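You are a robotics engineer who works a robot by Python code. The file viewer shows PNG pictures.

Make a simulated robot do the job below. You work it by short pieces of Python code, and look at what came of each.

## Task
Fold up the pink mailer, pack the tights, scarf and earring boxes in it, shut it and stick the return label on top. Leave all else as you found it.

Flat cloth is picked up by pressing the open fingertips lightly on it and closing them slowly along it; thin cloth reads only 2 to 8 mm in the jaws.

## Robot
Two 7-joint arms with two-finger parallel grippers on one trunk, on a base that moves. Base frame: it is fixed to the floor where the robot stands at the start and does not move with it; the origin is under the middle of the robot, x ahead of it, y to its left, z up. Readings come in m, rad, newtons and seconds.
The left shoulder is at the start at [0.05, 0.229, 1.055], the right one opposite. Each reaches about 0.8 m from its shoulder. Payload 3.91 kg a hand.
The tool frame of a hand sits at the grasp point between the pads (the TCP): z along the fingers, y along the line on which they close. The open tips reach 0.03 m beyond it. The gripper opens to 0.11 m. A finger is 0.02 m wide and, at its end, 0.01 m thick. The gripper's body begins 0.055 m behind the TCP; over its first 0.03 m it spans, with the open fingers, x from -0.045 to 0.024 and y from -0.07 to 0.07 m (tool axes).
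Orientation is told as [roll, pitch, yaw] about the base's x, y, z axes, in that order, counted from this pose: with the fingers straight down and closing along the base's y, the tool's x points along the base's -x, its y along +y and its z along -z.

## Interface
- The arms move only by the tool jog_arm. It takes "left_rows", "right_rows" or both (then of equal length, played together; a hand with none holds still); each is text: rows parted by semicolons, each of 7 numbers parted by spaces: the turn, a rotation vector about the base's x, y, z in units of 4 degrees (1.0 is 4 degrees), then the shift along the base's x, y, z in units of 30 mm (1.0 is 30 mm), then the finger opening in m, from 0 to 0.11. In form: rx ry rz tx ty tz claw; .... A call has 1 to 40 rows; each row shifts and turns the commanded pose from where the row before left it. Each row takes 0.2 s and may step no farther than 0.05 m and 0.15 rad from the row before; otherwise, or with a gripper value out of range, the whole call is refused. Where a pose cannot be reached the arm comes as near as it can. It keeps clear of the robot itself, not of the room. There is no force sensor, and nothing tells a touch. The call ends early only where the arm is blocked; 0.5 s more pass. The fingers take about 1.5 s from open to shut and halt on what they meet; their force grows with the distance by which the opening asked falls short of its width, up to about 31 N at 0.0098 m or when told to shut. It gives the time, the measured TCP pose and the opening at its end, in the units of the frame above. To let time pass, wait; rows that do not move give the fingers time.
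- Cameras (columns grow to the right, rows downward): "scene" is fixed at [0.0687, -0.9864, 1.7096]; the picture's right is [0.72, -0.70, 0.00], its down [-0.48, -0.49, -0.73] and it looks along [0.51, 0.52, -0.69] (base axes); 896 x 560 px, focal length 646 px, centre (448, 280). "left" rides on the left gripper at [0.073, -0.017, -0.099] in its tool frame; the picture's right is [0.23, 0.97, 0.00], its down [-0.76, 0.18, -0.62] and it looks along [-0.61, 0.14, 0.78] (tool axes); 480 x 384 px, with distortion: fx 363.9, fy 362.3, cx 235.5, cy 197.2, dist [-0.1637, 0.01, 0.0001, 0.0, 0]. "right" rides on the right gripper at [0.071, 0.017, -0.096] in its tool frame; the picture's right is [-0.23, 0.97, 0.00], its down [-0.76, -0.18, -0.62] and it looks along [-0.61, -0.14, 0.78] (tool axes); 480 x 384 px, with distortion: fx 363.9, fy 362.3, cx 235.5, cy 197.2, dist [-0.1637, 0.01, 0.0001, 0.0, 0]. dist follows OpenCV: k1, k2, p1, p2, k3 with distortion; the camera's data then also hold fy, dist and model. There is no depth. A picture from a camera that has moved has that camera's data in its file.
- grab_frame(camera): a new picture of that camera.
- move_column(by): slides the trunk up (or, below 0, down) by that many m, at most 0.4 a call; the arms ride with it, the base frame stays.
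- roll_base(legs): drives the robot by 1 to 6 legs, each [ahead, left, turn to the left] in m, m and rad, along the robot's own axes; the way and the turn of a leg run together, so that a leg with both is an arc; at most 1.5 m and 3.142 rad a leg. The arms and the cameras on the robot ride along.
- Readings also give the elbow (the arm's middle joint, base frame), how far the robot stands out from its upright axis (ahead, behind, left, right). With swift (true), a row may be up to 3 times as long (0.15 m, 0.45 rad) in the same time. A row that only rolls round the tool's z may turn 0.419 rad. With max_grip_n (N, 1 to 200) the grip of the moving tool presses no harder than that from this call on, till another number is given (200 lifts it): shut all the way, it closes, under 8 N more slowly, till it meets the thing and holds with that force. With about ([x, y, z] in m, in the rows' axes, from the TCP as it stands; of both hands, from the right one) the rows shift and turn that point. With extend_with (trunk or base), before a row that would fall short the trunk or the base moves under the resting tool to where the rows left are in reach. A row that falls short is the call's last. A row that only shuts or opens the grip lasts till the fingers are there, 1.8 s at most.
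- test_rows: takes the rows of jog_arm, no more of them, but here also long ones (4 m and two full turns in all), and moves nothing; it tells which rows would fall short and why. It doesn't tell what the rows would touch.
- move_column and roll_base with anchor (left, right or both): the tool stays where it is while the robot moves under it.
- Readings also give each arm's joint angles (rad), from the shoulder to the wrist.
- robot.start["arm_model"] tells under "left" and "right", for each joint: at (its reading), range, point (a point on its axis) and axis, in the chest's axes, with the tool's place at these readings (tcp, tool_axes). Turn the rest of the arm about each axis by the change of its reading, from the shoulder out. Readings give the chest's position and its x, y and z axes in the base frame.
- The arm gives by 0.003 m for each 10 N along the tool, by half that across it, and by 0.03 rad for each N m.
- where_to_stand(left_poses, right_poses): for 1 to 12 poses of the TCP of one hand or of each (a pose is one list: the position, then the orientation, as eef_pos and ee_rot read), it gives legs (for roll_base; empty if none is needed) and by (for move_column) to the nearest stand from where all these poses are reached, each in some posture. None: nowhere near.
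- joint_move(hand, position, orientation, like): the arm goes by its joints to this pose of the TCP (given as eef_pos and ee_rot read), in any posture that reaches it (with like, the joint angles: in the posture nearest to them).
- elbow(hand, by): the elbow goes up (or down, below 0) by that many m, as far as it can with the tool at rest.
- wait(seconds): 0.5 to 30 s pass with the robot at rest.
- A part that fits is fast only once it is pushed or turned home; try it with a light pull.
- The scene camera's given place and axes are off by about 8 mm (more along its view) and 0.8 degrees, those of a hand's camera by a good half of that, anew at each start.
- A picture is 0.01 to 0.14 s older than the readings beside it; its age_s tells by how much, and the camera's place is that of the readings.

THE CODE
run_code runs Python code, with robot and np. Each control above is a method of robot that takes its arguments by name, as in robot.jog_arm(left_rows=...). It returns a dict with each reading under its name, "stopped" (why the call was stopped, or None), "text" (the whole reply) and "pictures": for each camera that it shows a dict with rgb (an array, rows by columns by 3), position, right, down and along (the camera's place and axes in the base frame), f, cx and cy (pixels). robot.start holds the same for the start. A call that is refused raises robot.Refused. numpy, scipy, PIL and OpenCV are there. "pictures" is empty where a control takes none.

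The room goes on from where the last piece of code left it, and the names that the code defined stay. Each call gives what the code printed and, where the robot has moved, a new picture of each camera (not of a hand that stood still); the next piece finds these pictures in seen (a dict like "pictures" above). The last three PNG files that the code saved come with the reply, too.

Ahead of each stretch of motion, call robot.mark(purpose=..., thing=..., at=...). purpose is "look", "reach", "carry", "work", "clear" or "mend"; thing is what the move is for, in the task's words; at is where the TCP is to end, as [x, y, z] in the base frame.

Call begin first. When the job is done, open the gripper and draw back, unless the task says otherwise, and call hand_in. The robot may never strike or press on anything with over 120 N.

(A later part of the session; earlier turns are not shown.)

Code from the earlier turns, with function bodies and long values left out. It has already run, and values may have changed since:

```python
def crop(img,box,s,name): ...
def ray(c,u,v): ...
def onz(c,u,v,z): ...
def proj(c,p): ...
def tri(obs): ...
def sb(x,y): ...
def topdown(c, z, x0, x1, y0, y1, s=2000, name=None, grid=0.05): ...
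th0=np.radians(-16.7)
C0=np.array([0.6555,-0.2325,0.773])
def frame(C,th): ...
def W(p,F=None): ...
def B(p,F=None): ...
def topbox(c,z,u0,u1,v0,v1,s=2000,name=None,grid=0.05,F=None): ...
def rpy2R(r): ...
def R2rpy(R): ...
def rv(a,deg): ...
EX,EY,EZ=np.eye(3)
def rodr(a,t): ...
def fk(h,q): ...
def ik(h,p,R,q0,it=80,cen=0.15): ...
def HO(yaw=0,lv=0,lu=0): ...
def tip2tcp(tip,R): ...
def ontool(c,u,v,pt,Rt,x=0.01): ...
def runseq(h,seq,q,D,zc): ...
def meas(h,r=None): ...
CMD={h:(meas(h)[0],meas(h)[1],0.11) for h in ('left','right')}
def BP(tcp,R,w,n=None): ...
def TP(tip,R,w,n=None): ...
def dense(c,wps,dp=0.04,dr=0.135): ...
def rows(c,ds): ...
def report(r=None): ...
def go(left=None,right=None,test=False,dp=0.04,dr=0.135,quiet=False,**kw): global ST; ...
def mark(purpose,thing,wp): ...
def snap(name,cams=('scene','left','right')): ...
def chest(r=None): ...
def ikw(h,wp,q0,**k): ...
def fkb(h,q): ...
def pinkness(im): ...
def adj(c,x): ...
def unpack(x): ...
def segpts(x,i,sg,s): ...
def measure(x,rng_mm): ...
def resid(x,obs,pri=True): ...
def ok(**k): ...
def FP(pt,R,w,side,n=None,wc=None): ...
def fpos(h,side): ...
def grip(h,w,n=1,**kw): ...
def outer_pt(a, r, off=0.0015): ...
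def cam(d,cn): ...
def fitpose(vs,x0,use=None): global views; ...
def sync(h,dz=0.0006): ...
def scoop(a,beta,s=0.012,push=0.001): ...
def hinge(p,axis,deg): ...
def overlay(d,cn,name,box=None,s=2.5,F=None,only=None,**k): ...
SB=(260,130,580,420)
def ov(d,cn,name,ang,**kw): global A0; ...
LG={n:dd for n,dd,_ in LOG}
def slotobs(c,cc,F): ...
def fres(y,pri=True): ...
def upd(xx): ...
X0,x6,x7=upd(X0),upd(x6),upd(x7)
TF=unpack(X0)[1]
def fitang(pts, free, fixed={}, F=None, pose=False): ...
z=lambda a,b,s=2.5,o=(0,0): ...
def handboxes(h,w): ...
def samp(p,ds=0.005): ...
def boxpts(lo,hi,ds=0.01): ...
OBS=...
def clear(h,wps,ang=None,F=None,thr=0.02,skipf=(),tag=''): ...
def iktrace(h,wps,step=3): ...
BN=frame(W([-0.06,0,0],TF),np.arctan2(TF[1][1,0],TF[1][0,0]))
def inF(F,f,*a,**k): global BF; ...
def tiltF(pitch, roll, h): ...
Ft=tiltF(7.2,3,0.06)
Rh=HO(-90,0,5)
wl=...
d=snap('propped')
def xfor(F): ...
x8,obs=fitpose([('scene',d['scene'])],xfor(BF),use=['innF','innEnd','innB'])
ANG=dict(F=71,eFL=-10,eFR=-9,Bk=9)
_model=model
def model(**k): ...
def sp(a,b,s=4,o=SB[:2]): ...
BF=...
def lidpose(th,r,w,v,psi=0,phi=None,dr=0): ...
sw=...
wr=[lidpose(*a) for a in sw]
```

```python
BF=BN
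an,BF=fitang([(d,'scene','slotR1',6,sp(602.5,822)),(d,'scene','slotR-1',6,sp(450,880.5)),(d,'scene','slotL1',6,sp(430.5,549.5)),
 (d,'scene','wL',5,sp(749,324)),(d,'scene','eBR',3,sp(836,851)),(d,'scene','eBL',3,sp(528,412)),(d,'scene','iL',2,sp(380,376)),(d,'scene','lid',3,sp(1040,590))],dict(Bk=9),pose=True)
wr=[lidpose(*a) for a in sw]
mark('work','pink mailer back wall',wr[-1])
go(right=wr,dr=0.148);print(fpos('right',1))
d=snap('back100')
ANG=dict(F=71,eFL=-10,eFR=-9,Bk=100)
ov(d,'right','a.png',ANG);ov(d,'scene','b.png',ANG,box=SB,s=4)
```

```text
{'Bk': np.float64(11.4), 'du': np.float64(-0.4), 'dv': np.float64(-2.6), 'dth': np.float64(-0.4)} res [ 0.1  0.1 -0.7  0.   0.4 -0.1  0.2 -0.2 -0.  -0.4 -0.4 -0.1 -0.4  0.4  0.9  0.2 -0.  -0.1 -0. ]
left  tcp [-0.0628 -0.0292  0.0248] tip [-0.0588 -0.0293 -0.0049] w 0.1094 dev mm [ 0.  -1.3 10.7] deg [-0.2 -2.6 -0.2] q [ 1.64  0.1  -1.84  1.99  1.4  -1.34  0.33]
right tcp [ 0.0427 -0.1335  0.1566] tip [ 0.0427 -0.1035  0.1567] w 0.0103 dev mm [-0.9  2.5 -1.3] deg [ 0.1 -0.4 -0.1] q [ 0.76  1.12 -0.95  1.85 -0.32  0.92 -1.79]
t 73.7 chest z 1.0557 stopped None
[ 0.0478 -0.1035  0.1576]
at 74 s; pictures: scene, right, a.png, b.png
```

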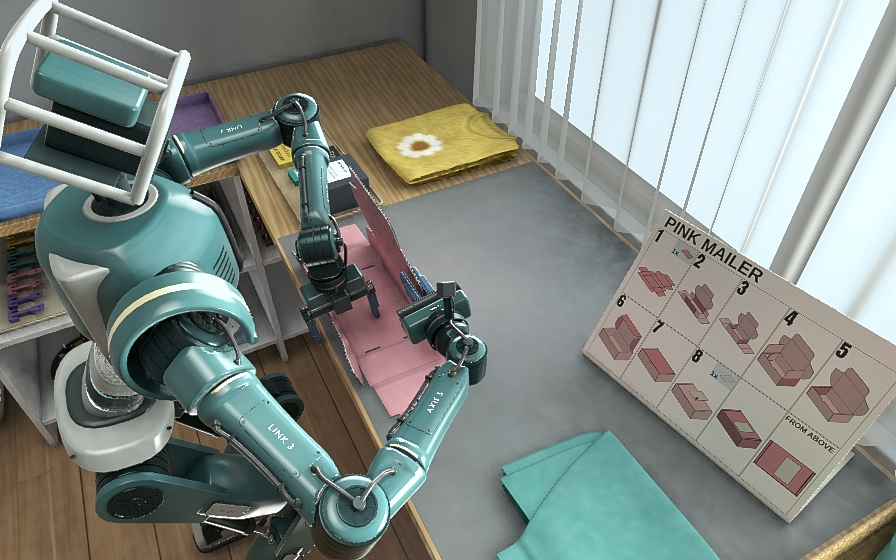

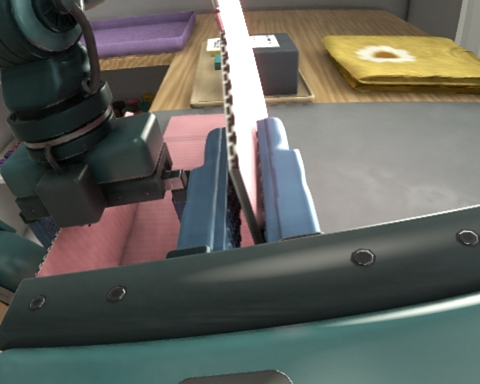

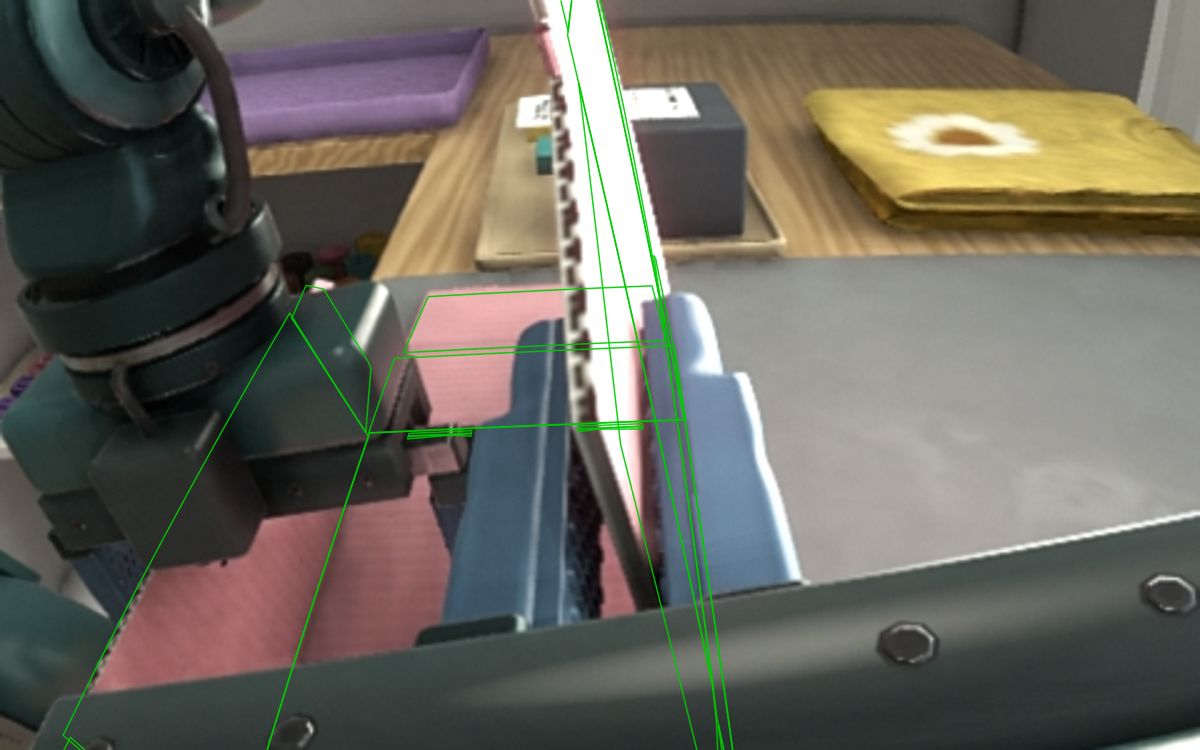

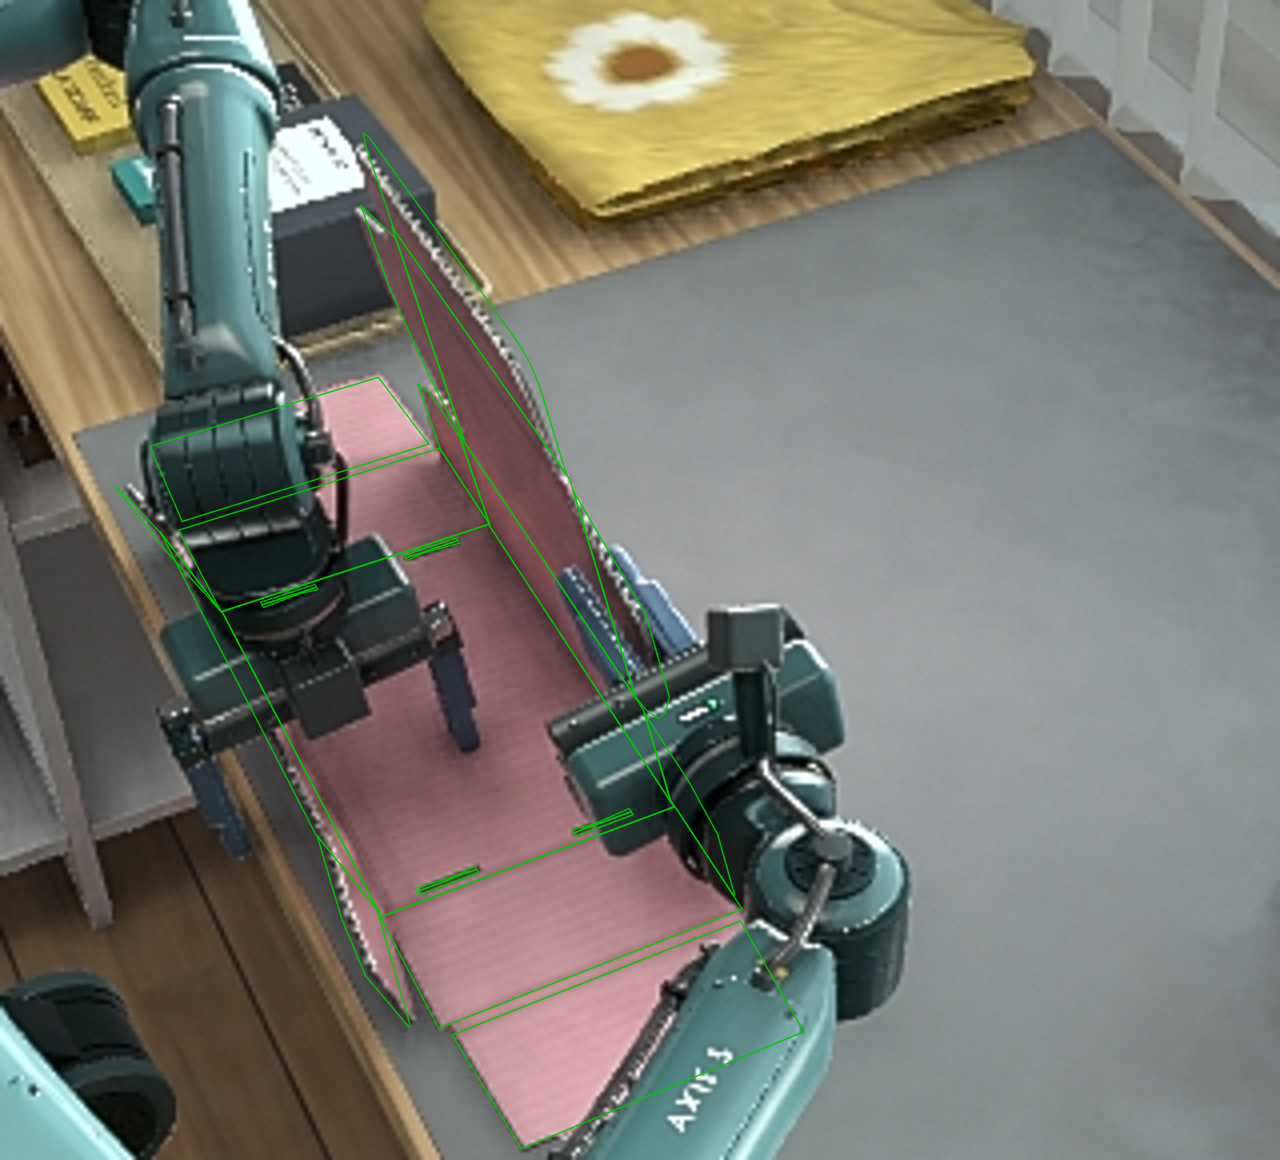

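```python
cs=cam(d,'scene');cr=cam(d,'right');S0=cam(LG['stand'],'scene')
def cz(a,b): return z(a,b,7,(240,110))
for nm,(a,b),(e,f) in [('label FR',(470,560),(517,128)),('label FL',(388,432),(520,97)),('label BR',(802,455),(699,117)),('label BL',(713,343),(686,87)),('disp top BR',(897,478),(747,124)),('disp top BL',(765,305),(718,84)),('disp bot BR',(918,642),(743,234))]:
    p,e_=tri([(S0,*cz(a,b)),(cr,*z(e,f))]);print(nm,B(p,TF),e_)
wl=[FP([-0.012,-0.03,0.02],HO(-90,0,3),0.11,1,1),TP([-0.075,-0.02,0.09],HO(-85,3,0),0.11,2),TP([-0.09,0.11,0.11],HO(-20,20),0.05),TP([-0.10,0.19,0.11],HO(45,38),0.0),TP([-0.11,0.21,0.08],HO(90,50),0.0)]
clear('left',wl,dict(F=73,eFL=-10,eFR=-9,Bk=106));iktrace('left',wl);ok(left=wl)
```

```text
label FR [-0.0693  0.326   0.0811] [0.0006, 0.0006]
label FL [-0.0713  0.4076  0.0813] [0.0005, 0.0005]
label BR [0.0447 0.3292 0.0825] [0.0007, 0.0007]
label BL [0.0435 0.407  0.0826] [0.0001, 0.0001]
disp top BR [0.0684 0.3004 0.0846] [0.0011, 0.0011]
disp top BL [0.0685 0.4251 0.08  ] [0.0003, 0.0003]
disp bot BR [0.0713 0.3087 0.0115] [0.0003, 0.0003]
 left 28 rows; body-tuck -0.000@6, body-lid 0.010@5, wrist-tuck 0.011@6
0 err 0.000 marg 0.52 [ 1.66  0.12 -1.77  1.98  1.53 -1.38  0.27] elbow [-0.02  0.26  0.3 ]
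3 err 0.000 marg 0.43 [ 1.76  0.29 -1.61  2.08  1.74 -1.41  0.41] elbow [-0.04  0.31  0.33]
6 err 0.000 marg 0.28 [ 1.75  0.52 -1.59  2.23  1.76 -1.34  0.7 ] elbow [-0.06  0.38  0.32]
9 err 0.000 marg 0.15 [ 1.72  0.78 -1.55  2.36  1.76 -1.29  0.95] elbow [-0.1   0.44  0.31]
12 err 0.000 marg 0.08 [ 1.67  1.02 -1.51  2.43  1.8  -1.26  1.16] elbow [-0.16  0.49  0.29]
15 err 0.000 marg 0.07 [ 1.58  1.22 -1.46  2.44  1.89 -1.21  1.32] elbow [-0.21  0.52  0.28]
18 err 0.000 marg 0.07 [ 1.5   1.41 -1.42  2.44  1.99 -1.15  1.47] elbow [-0.27  0.54  0.27]
21 err 0.000 marg 0.09 [ 1.4   1.56 -1.4   2.42  2.08 -1.08  1.62] elbow [-0.31  0.55  0.27]
24 err 0.000 marg 0.12 [ 1.3   1.63 -1.42  2.39  2.17 -1.01  1.75] elbow [-0.33  0.55  0.28]
27 err 0.000 marg 0.15 [ 1.21  1.69 -1.45  2.36  2.27 -0.94  1.87] elbow [-0.35  0.55  0.28]
28 rows: every row is in reach
at 74 s; pictures: scene
```

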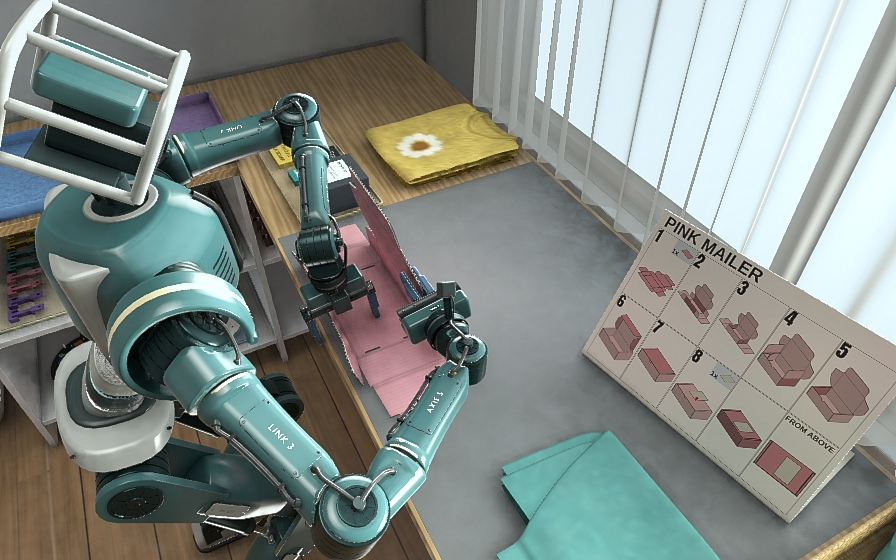

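```python
OBS['disp']=W(boxpts([-0.045,0.303,0],[0.072,0.428,0.083]),TF);OBS['label']=W(boxpts([-0.072,0.326,0.080],[0.045,0.408,0.084]),TF)
wl=[FP([-0.012,-0.03,0.02],HO(-90,0,3),0.11,1,1),TP([-0.08,0.03,0.04],HO(-90,2,0),0.11,2),TP([-0.085,0.13,0.08],HO(-62,12),0.11),TP([-0.085,0.19,0.10],HO(-20,24),0.0),TP([-0.095,0.205,0.10],HO(45,38),0.0),TP([-0.11,0.205,0.07],HO(90,50),0.0)]
clear('left',wl,dict(F=73,eFL=-10,eFR=-9,Bk=106))
wr=[lidpose(102.5,0.16,0.0,-0.106)]
mark('work','pink mailer back wall',wr[-1])
go(right=[wr[0][:3]+(3,)])
wr=[lidpose(104,0.16,0.0,-0.106,dr=-0.002)]
if ok(left=wl,right=wr):
    mark('clear','pink mailer floor panel',wl[-1])
    go(left=wl,right=wr,dr=0.148)
    d=snap('back104')
    ANG=dict(F=73,eFL=-10,eFR=-9,Bk=104)
    ov(d,'left','a.png',ANG);ov(d,'scene','b.png',ANG,box=SB,s=4)
```

```text
left 29 rows; body-tuck 0.016@4, body-lid 0.018@4, body-wL 0.019@5
left  tcp [-0.0628 -0.0292  0.0248] tip [-0.0588 -0.0293 -0.0049] w 0.1094 dev mm [ 0.  -1.3 10.7] deg [-0.3 -2.6 -0.2] q [ 1.64  0.1  -1.84  1.99  1.4  -1.34  0.33]
right tcp [ 0.0413 -0.1347  0.1568] tip [ 0.0412 -0.1047  0.1569] w 0.0025 dev mm [-0.4  1.3 -0.6] deg [ 0.  -0.1  0.1] q [ 0.75  1.12 -0.94  1.86 -0.33  0.92 -1.83]
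t 74.8 chest z 1.0556 stopped None
29 rows: every row is in reach
left  tcp [-0.1097  0.2284  0.0876] tip [-0.1096  0.2055  0.0683] w 0.0001 dev mm [ 0.3  0.4 -1.6] deg [0.2 0.1 0.2] q [ 1.48  1.68 -1.74  2.37  2.22 -0.93  1.91]
right tcp [ 0.0374 -0.1348  0.1563] tip [ 0.0374 -0.1048  0.1564] w 0.0025 dev mm [-0.6  1.2  1.7] deg [ 0.1 -0.2  0.1] q [ 0.73  1.13 -0.92  1.88 -0.32  0.91 -1.86]
t 80.7 chest z 1.0531 stopped None
at 81 s; pictures: scene, right, left, a.png, b.png
```

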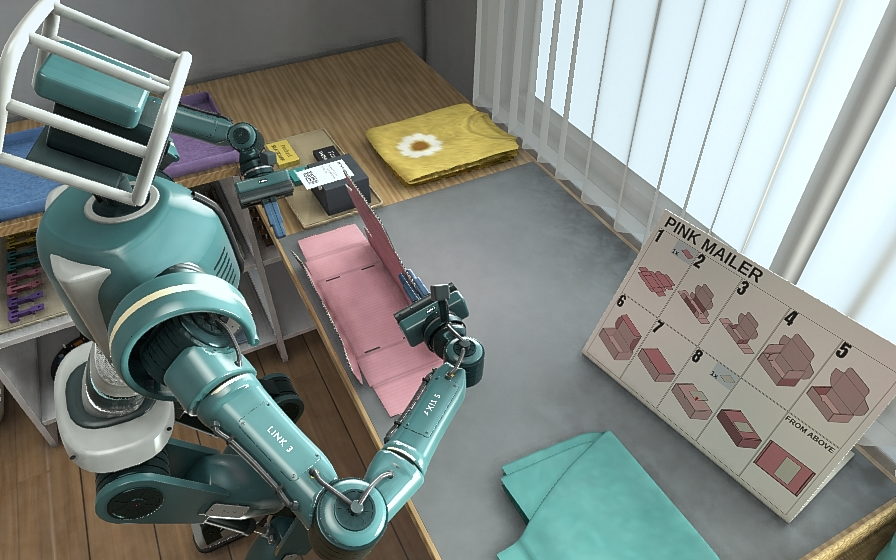

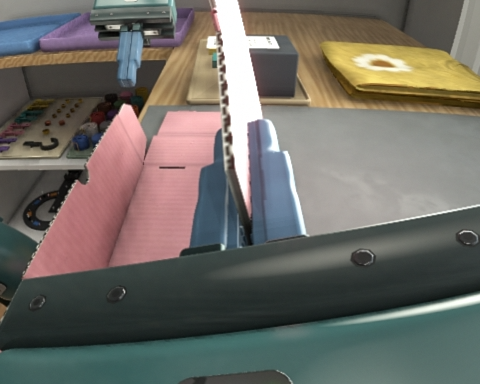

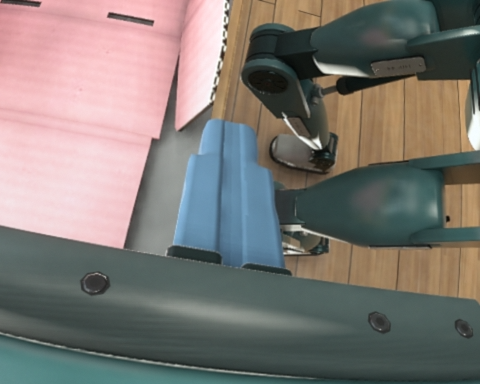

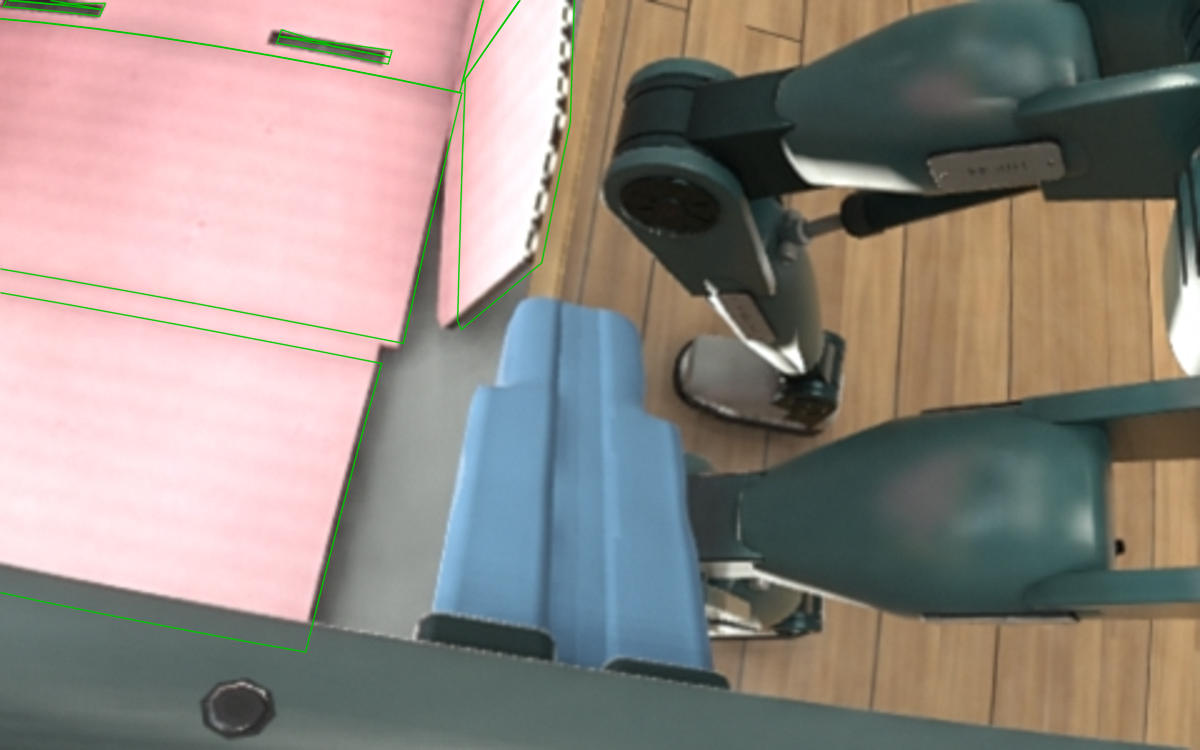

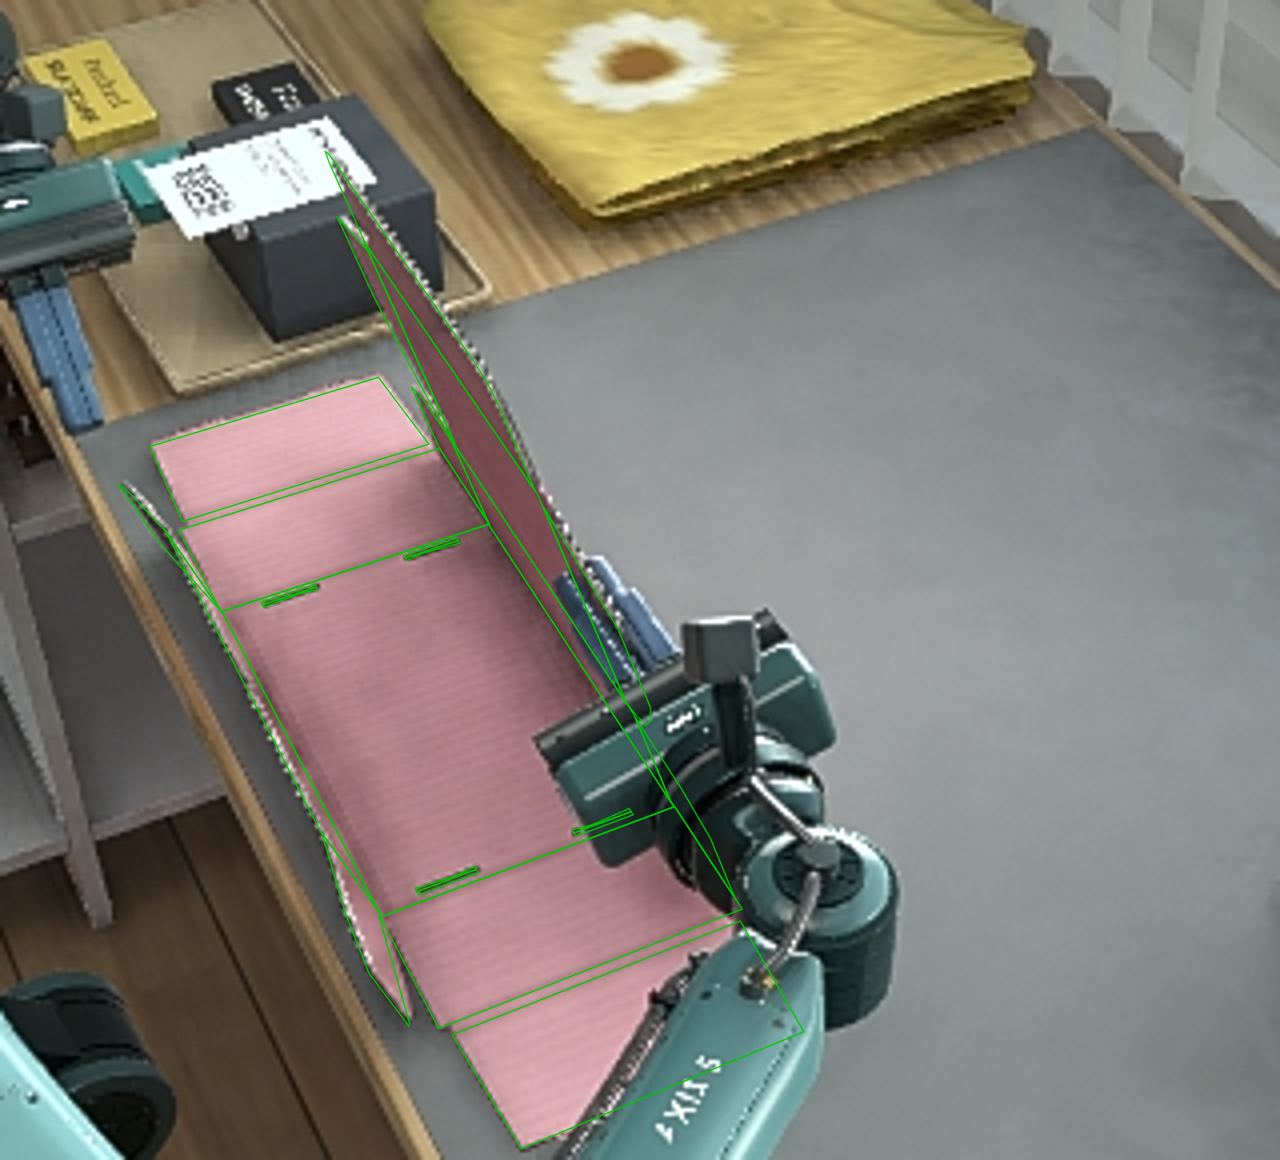

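```python
ths=[112,120,128,135,142]
wr=[lidpose(t,0.16,0.0,-0.106,dr=-0.002) for t in ths]
clear('right',{'ds':[w[:3] for w in wr]},lambda i:dict(F=73,eFL=-6,eFR=-6,Bk=ths[i]),skipf=('lid','wR'))
clear('left',{'ds':[CMD['left']]*5},lambda i:dict(F=73,eFL=-6,eFR=-6,Bk=ths[i]))
if ok(right=wr):
    mark('work','pink mailer back wall',wr[-1])
    go(right=wr,dr=0.148)
    d=snap('back142')
    ANG=dict(F=73,eFL=-6,eFR=-6,Bk=142)
    ov(d,'left','a.png',ANG);ov(d,'scene','b.png',ANG,box=SB,s=4)
```

```text
right 5 rows; body-eFR 0.008@4, body-iR 0.016@4, body-table 0.017@4, body-sR 0.017@4
 left 5 rows; 
8 rows: every row is in reach
left  tcp [-0.1096  0.2285  0.0877] tip [-0.1095  0.2056  0.0684] w 0.0001 dev mm [ 0.4  0.5 -1.5] deg [ 0.2 -0.   0.1] q [ 1.48  1.68 -1.74  2.37  2.22 -0.93  1.9 ]
right tcp [-0.0475 -0.1358  0.1018] tip [-0.0473 -0.1058  0.102 ] w 0.0025 dev mm [1.3 0.2 2.5] deg [ 0.3 -0.9 -0.2] q [ 0.28  1.25 -0.73  2.09 -0.31  0.84 -2.77]
t 82.1 chest z 1.0531 stopped None
at 82 s; pictures: scene, right, a.png, b.png
```

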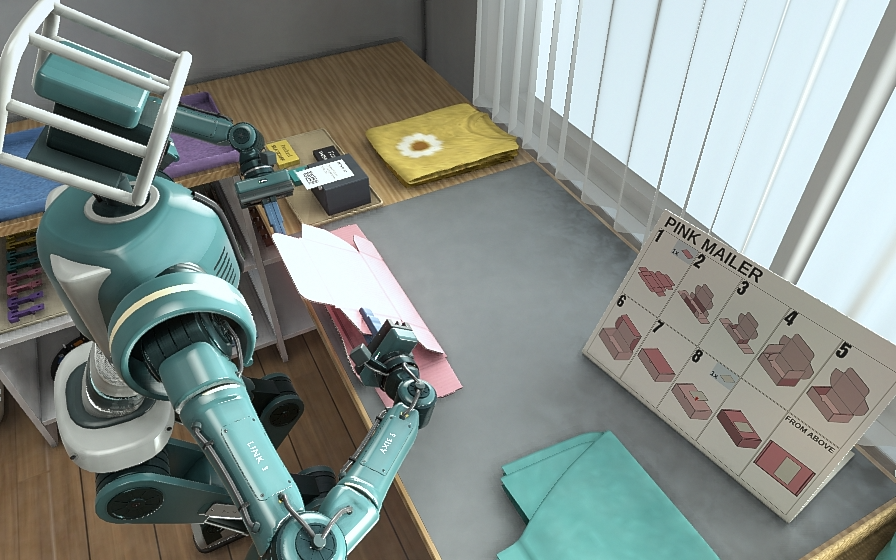

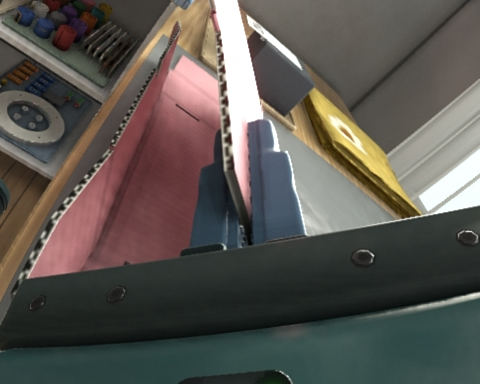

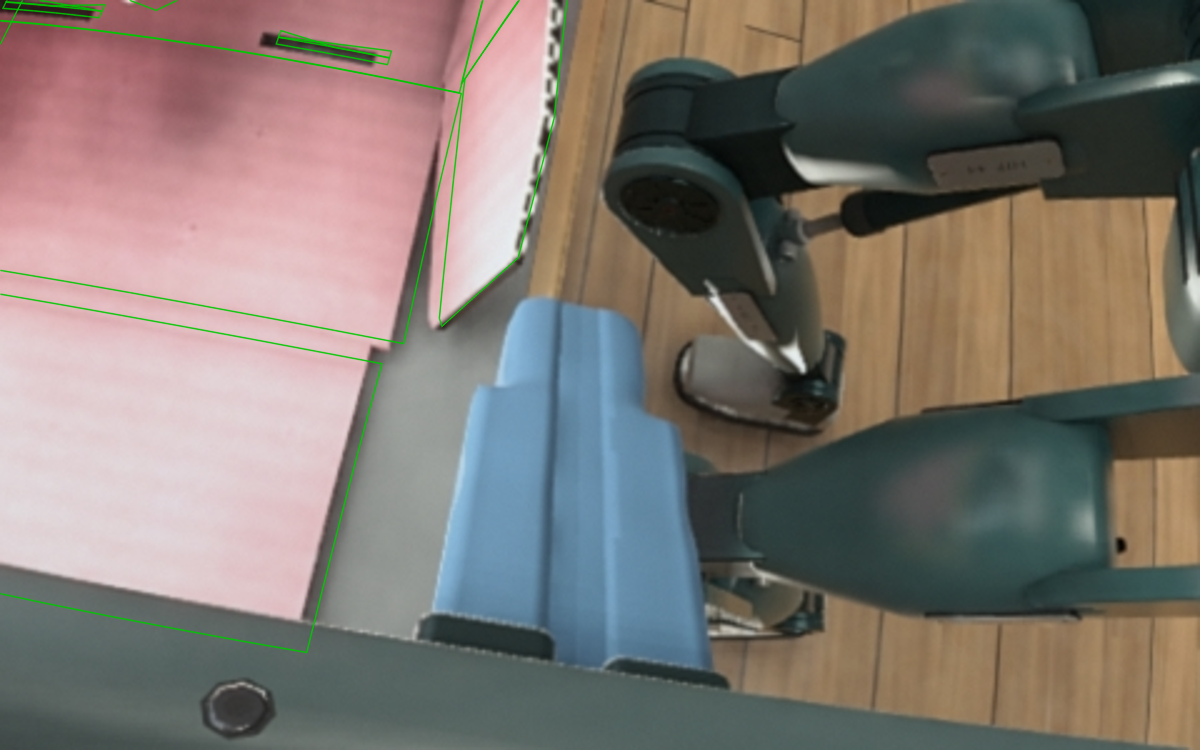

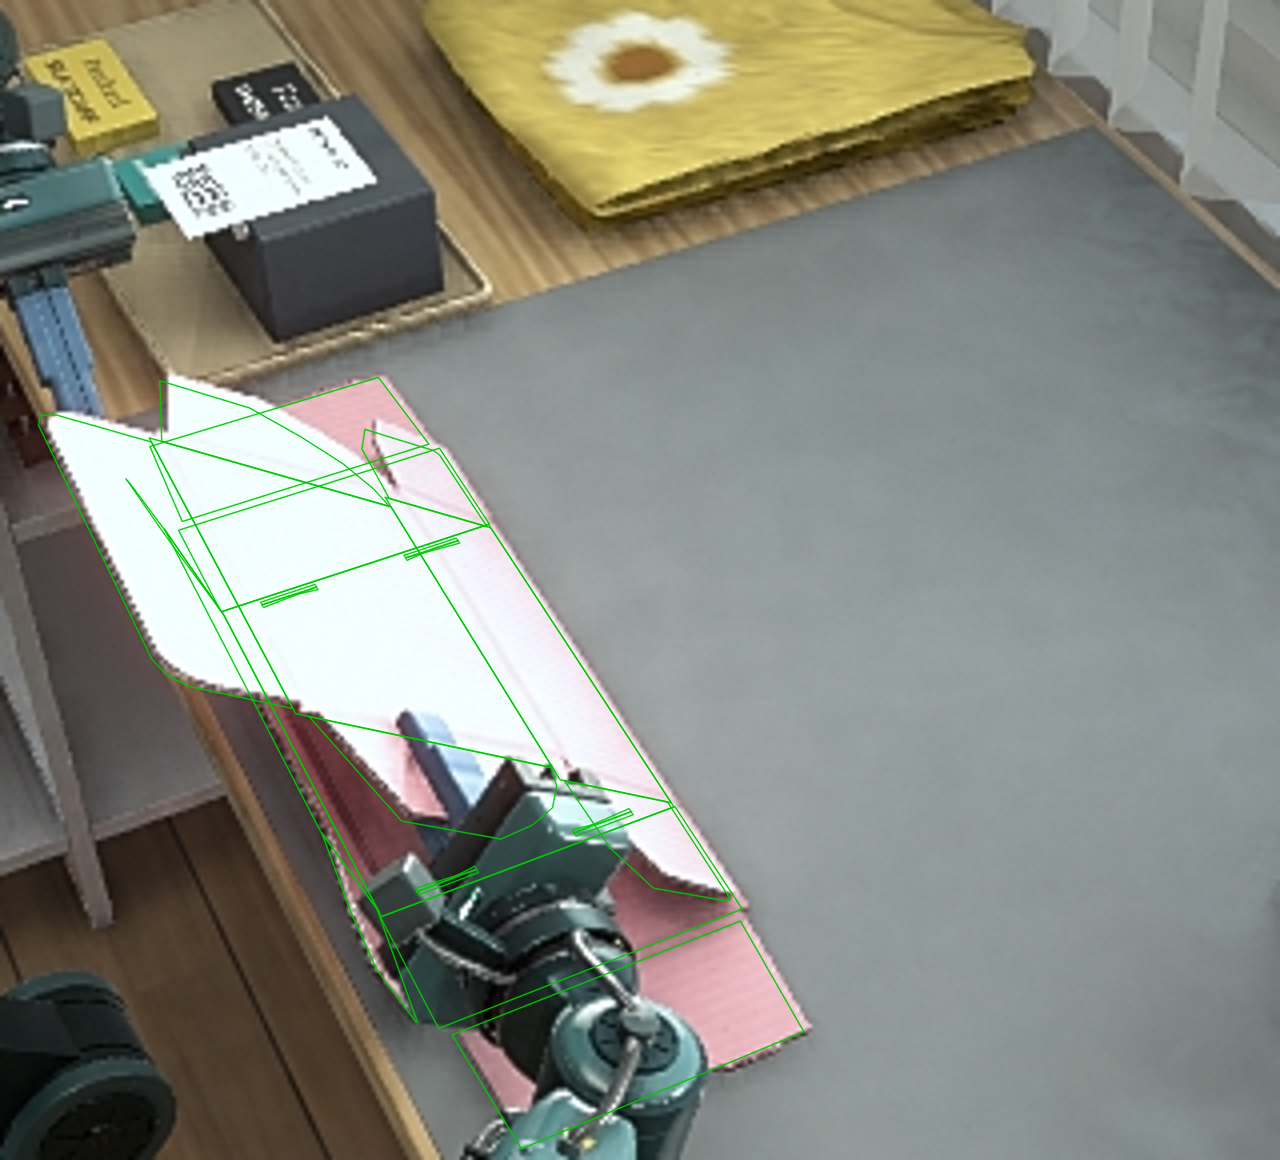

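```python
ST=robot.wait(seconds=6)
BF=frame(W([0.002,0,0]),np.arctan2(BF[1][1,0],BF[1][0,0]))
wr=[lidpose(t,0.16,0.0,-0.106,dr=0.0) for t in (134,126,118,110,102,94,86,78,72)]
mark('work','pink mailer back wall',wr[-1])
go(right=wr,dr=0.148,quiet=True)
mark('clear','pink mailer lid wing',wr[-1])
grip('right',0.06)
d=snap('backrel')
ANG=dict(F=73,eFL=-6,eFR=-6,Bk=68)
ov(d,'right','a.png',ANG);ov(d,'scene','b.png',ANG,box=SB,s=4)
```

```text
left  tcp [-0.1118  0.2283  0.088 ] tip [-0.1118  0.2054  0.0687] w 0.0001 dev mm [ 0.2  0.3 -1.2] deg [0.2 0.  0.1] q [ 1.47  1.68 -1.74  2.37  2.22 -0.92  1.9 ]
right tcp [ 0.1243 -0.1334  0.1522] tip [ 0.1242 -0.1034  0.1521] w 0.0595 dev mm [-1.4  2.6 -0.5] deg [-0.2 -0.1  0.1] q [ 0.97  0.9  -1.06  1.48 -0.35  1.07 -1.28]
t 92.2 chest z 1.0541 stopped None
at 92 s; pictures: scene, right, a.png, b.png
```

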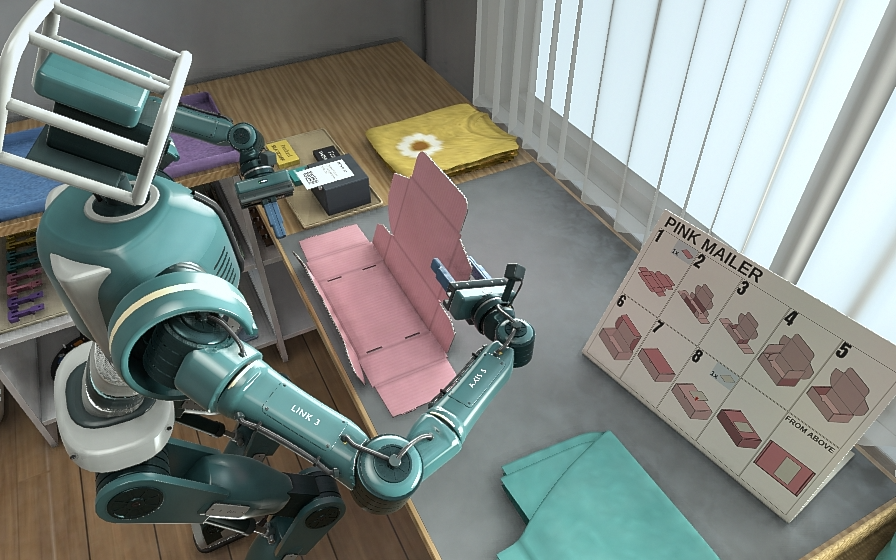

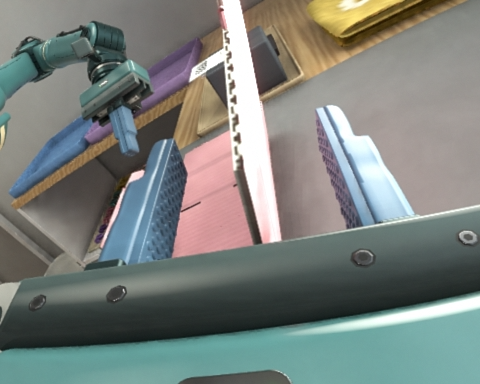

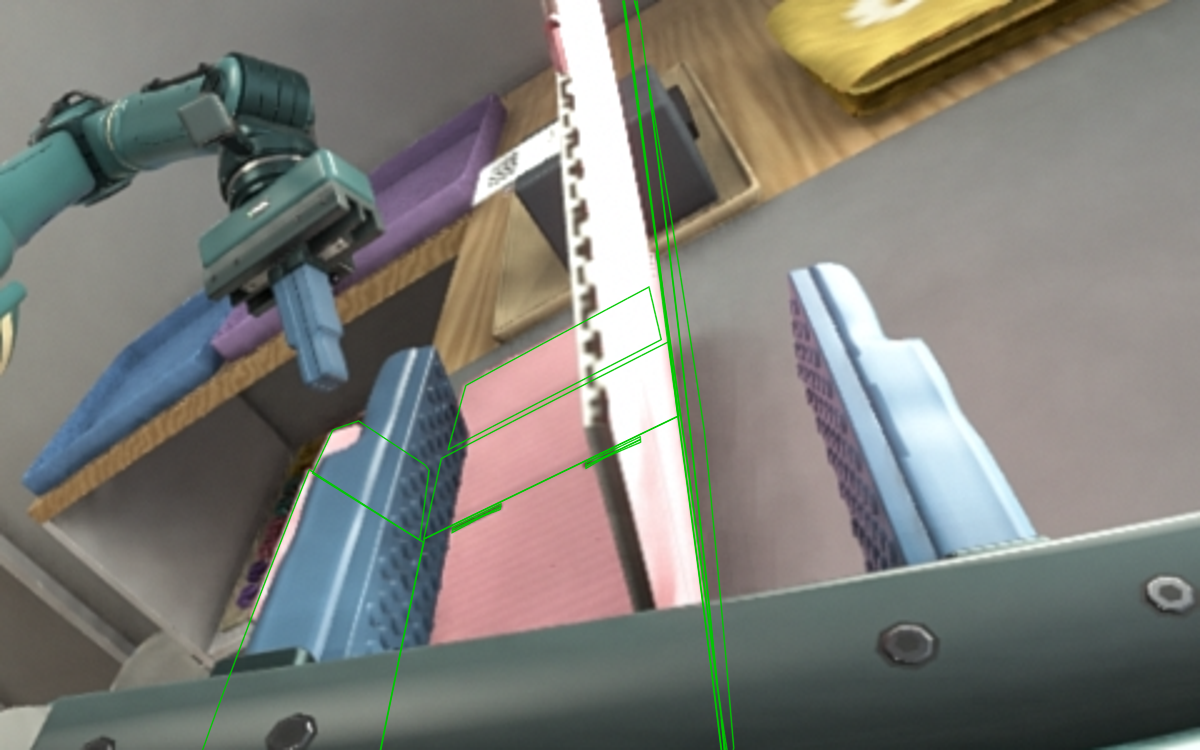

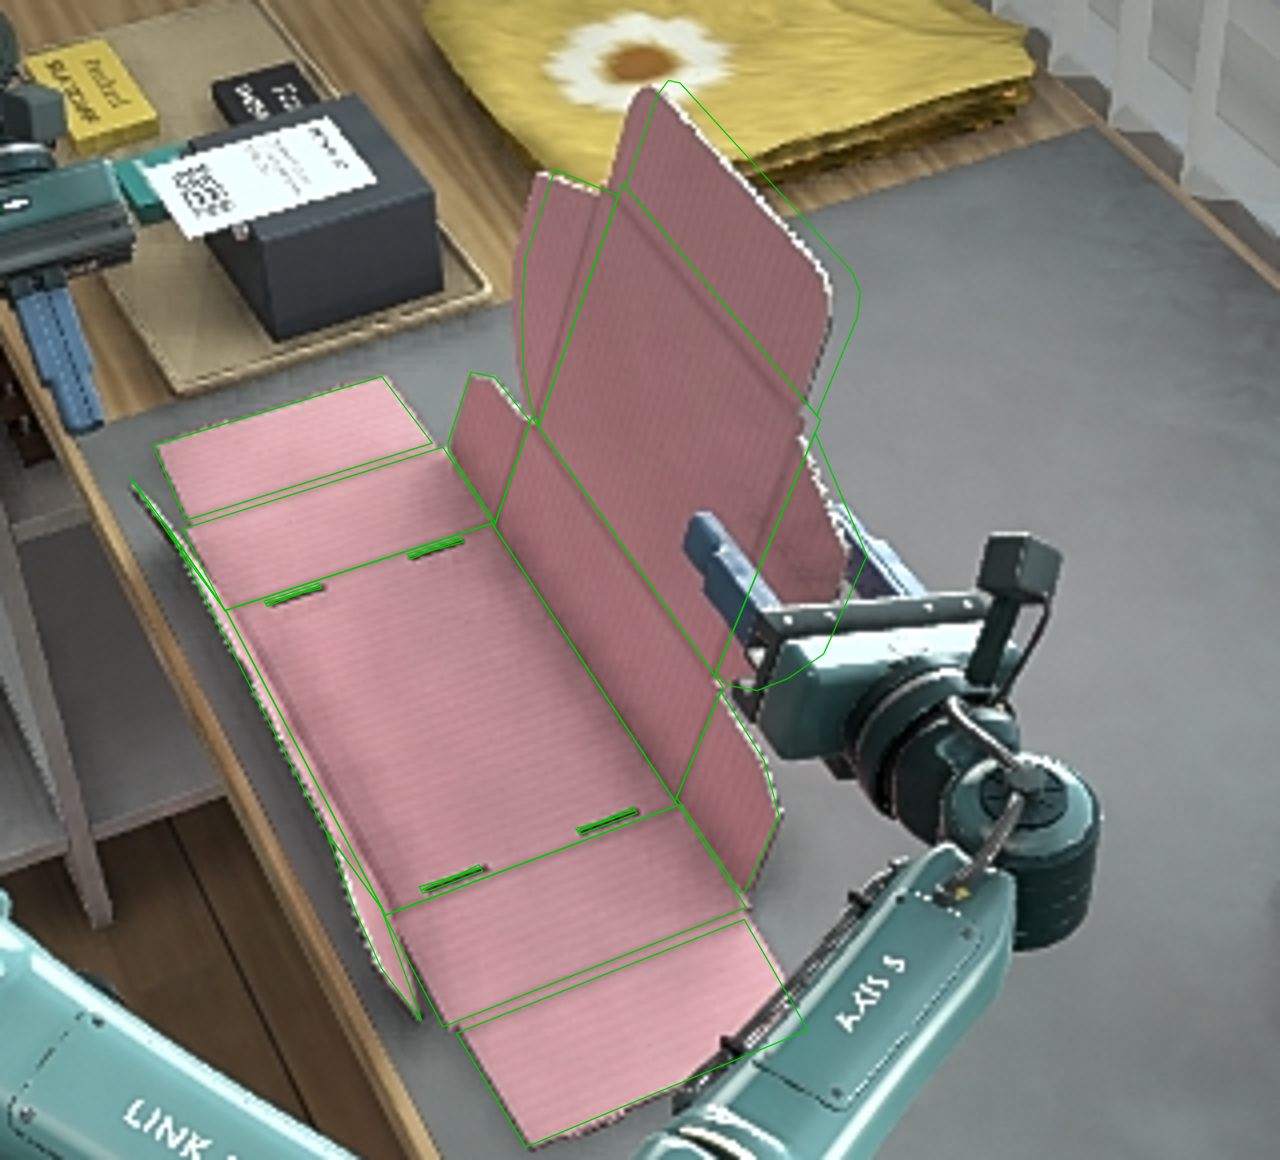

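```python
an,BF=fitang([(d,'scene','slotR1',6,sp(608,821.5)),(d,'scene','slotR-1',6,sp(454,879)),(d,'scene','slotL1',6,sp(436,547.5)),(d,'scene','slotL-1',6,sp(294,596)),
 (d,'scene','wL',5,sp(540,174)),(d,'scene','eBR',3,sp(780,812)),(d,'scene','eBL',3,sp(472,374)),(d,'scene','iL',2,sp(385,376)),(d,'scene','iL',1,sp(155,446)),(d,'scene','iR',1,sp(529,1147)),(d,'scene','lid',3,sp(805,417))],dict(Bk=69,lid=3),pose=True)
ANG=dict(F=73,eFL=-6,eFR=-6,Bk=69,lid=3)
def earpt(fb,sg,wall,phi,rho,s):
    # fb=-1 front, +1 back; returns point on the ear's outer face and its outer normal
    t=np.radians(wall);up=np.array([fb*np.cos(t),0,np.sin(t)]);n=np.array([-fb*np.sin(t),0,np.cos(t)]);vv_=np.array([0,sg,0.]);f=np.radians(phi)
    e=np.cos(f)*vv_+np.sin(f)*n;no=np.sin(f)*vv_-np.cos(f)*n
    return np.array([fb*0.075,sg*0.1125,0])+s*up+rho*e+0.0013*no,no
def touch(P_,no,R,ys=(-0.008,0.008)):
    m=max(-(no@(R@[x_,y_,z_])) for x_ in (-.01,.01) for y_ in ys for z_ in (0,-0.01));return P_+m*no
def frontear(sg,wall=73):
    R=HO(90*sg,50*sg);side=-1 if R[0,1]<0 else 1      # finger on the +u side
    wp=[TP([-0.116,sg*0.158,0.03],R,0.0,2)];ph=[-6]*len(wp)
    for phi in (10,30,50,70,90,110,128):
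        P_,no=earpt(-1,sg,wall,phi,0.043,0.024);Q=touch(P_,no,R,(0,side*0.008));w=max(0.0,Q[0]+0.104)
        wp.append(FP(Q,R,w if w>0.004 else 0.0,side,1))
    return wp,R,side
wr=[TP([0.122,-0.18,0.15],rv(EY,-72)@HO(-180,-85),0.08,2),TP([0.06,-0.17,0.14],HO(-90,-50),0.08),TP([0.005,-0.09,0.08],HO(-30,-15),0.08),TP([0.0,-0.058,0.02],HO(0),0.08),TP([0.0,-0.058,-0.008],HO(0),0.08,3)]
clear('right',wr,ANG);ok(right=wr)
wl,Re,sd=frontear(1)
for w_ in wl: print(B(w_[0]+0.03*w_[1][:,2]),round(w_[2],3))
clear('left',wl,ANG,skipf=('eFL',));iktrace('left',wl);ok(left=wl)
```

```text
{'Bk': np.float64(68.6), 'lid': np.float64(3.1), 'du': np.float64(0.9), 'dv': np.float64(-0.5), 'dth': np.float64(0.1)} res [ 0.2 -0.2 -0.1 -0.   0.2  0.2  0.1 -0.2  0.4 -1.3  0.2  0.8 -0.2 -0.4 -0.6  0.2 -0.2 -0.   0.1 -0.  -0.3  0.6  0.  -0.   0. ]
 right 25 rows; tip+1-table -0.007@24, tip-1-table -0.007@24, tip-1-floor -0.000@24, tip+1-wR 0.004@5, tip+1-floor 0.005@24, tip-1-sR 0.009@24, fin-1-floor 0.017@24, fin-1-sR 0.017@24, body-wR 0.018@12, fin+1-table 0.018@24, fin+1-floor 0.018@24, fin-1-table 0.018@24
25 rows: every row is in reach
[-0.116  0.158  0.03 ] 0.0
[-0.0954  0.157   0.0215] 0.017
[-0.0881  0.1563  0.0259] 0.032
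[-0.0811  0.1498  0.0302] 0.046
[-0.0754  0.1373  0.0337] 0.057
[-0.0724  0.1202  0.0355] 0.063
[-0.0726  0.104   0.0354] 0.063
[-0.0753  0.09    0.0338] 0.057
 left 9 rows; body-eFL 0.006@8, fin+1-F 0.008@8, tip+1-F 0.011@7, tip-1-sL 0.014@2, tip+1-table 0.015@2, tip-1-table 0.015@2
0 err 0.000 marg 0.12 [ 1.39  1.6  -1.74  2.4   2.13 -0.8   1.96] elbow [-0.33  0.55  0.27]
3 err 0.000 marg 0.19 [ 1.23  1.43 -1.64  2.32  2.03 -0.72  2.04] elbow [-0.28  0.54  0.25]
6 err 0.000 marg 0.20 [ 1.2   1.29 -1.55  2.31  1.91 -0.71  2.25] elbow [-0.24  0.53  0.24]
8 err 0.000 marg 0.18 [ 1.18  1.19 -1.54  2.33  1.76 -0.68  2.43] elbow [-0.21  0.52  0.22]
9 rows: every row is in reach
at 92 s; pictures: scene
```

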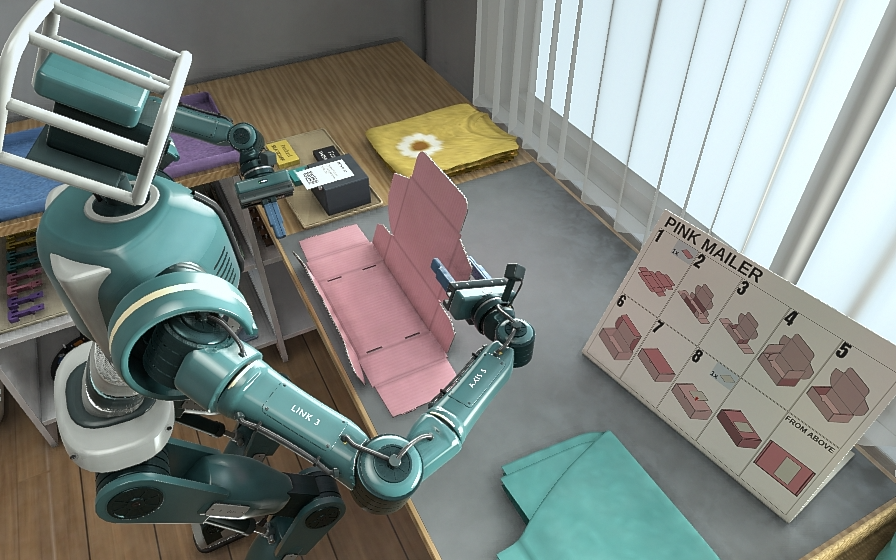

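```python
def frontear(sg,wall=73):
    R=HO(90*sg,50*sg);side=-1 if R[0,1]<0 else 1
    wp=[TP([-0.116,sg*0.158,0.03],R,0.0,2)]
    for phi,n in ((10,2),(30,1),(50,1),(70,2),(90,1),(110,1),(128,1)):
        P_,no=earpt(-1,sg,wall,phi,0.043,0.024);Q=touch(P_,no,R,(0,side*0.008));w=Q[0]+0.107
        wp.append(FP(Q,R,w,side,n))
    return wp,R,side
wr=[TP([0.122,-0.192,0.15],rv(EY,-72)@HO(-180,-85),0.08,3),TP([0.05,-0.18,0.14],HO(-90,-50),0.08),TP([0.005,-0.09,0.08],HO(-30,-15),0.08),TP([0.0,-0.058,0.02],HO(0),0.08),TP([0.0,-0.058,-0.008],HO(0),0.08,3)]
clear('right',wr,ANG,thr=0.012)
wl,Re,sd=frontear(1)
mark('reach','pink mailer floor panel',wr[-1])
go(right=wr,left=[CMD['left']+(20,),wl[0]],dr=0.148)
wl=wl[1:]+[TP([-0.074,0.082,0.031],Re,0.045,1),TP([-0.072,0.079,0.030],Re,0.03,1)]
mark('work','pink mailer left front ear',wl[-1])
go(left=wl)
go(left=[TP([-0.071,0.079,0.030],Re,0.009,6)],max_grip_n=12)
d=snap('earFL')
ov(d,'left','a.png',dict(ANG,F=88,eFL=160))
```

```text
right 26 rows; tip+1-table -0.007@25, tip-1-table -0.007@25, tip-1-floor -0.000@25, tip+1-floor 0.005@25, tip-1-sR 0.009@25
left  tcp [-0.114   0.1818  0.0494] tip [-0.114   0.1589  0.0301] w 0.0001 dev mm [2.  0.9 0.2] deg [ 0.  -0.1 -0. ] q [ 1.37  1.5  -1.82  2.4   2.02 -0.69  2.03]
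right tcp [ 0.0005 -0.057   0.0312] tip [ 0.0007 -0.057   0.0012] w 0.0800 dev mm [0.5 1.  9.2] deg [ 0.  -0.3  0.3] q [ 1.39  0.52 -1.55  1.98 -1.75  1.57 -1.68]
t 98.1 chest z 1.0569 stopped None
left  tcp [-0.0704  0.1044  0.0486] tip [-0.0704  0.0814  0.0294] w 0.0302 dev mm [ 1.6  2.4 -0.6] deg [-0.2 -0.2 -0.1] q [ 1.44  1.14 -1.84  2.31  1.81 -0.56  2.42]
right tcp [ 0.0005 -0.057   0.0312] tip [ 0.0007 -0.057   0.0012] w 0.0800 dev mm [0.5 1.  9.2] deg [ 0.  -0.3  0.3] q [ 1.39  0.52 -1.54  1.98 -1.74  1.57 -1.68]
t 101.2 chest z 1.0548 stopped None
left  tcp [-0.0723  0.1044  0.049 ] tip [-0.0722  0.0814  0.0298] w 0.0078 dev mm [-1.3  2.5 -0.2] deg [-0.1 -0.   0.2] q [ 1.44  1.14 -1.84  2.31  1.81 -0.56  2.43]
right tcp [ 0.0005 -0.057   0.0312] tip [ 0.0007 -0.057   0.0012] w 0.0800 dev mm [0.5 1.  9.2] deg [ 0.  -0.3  0.3] q [ 1.39  0.52 -1.54  1.98 -1.74  1.57 -1.68]
t 103.7 chest z 1.0549 stopped None
at 104 s; pictures: scene, right, left, a.png
```

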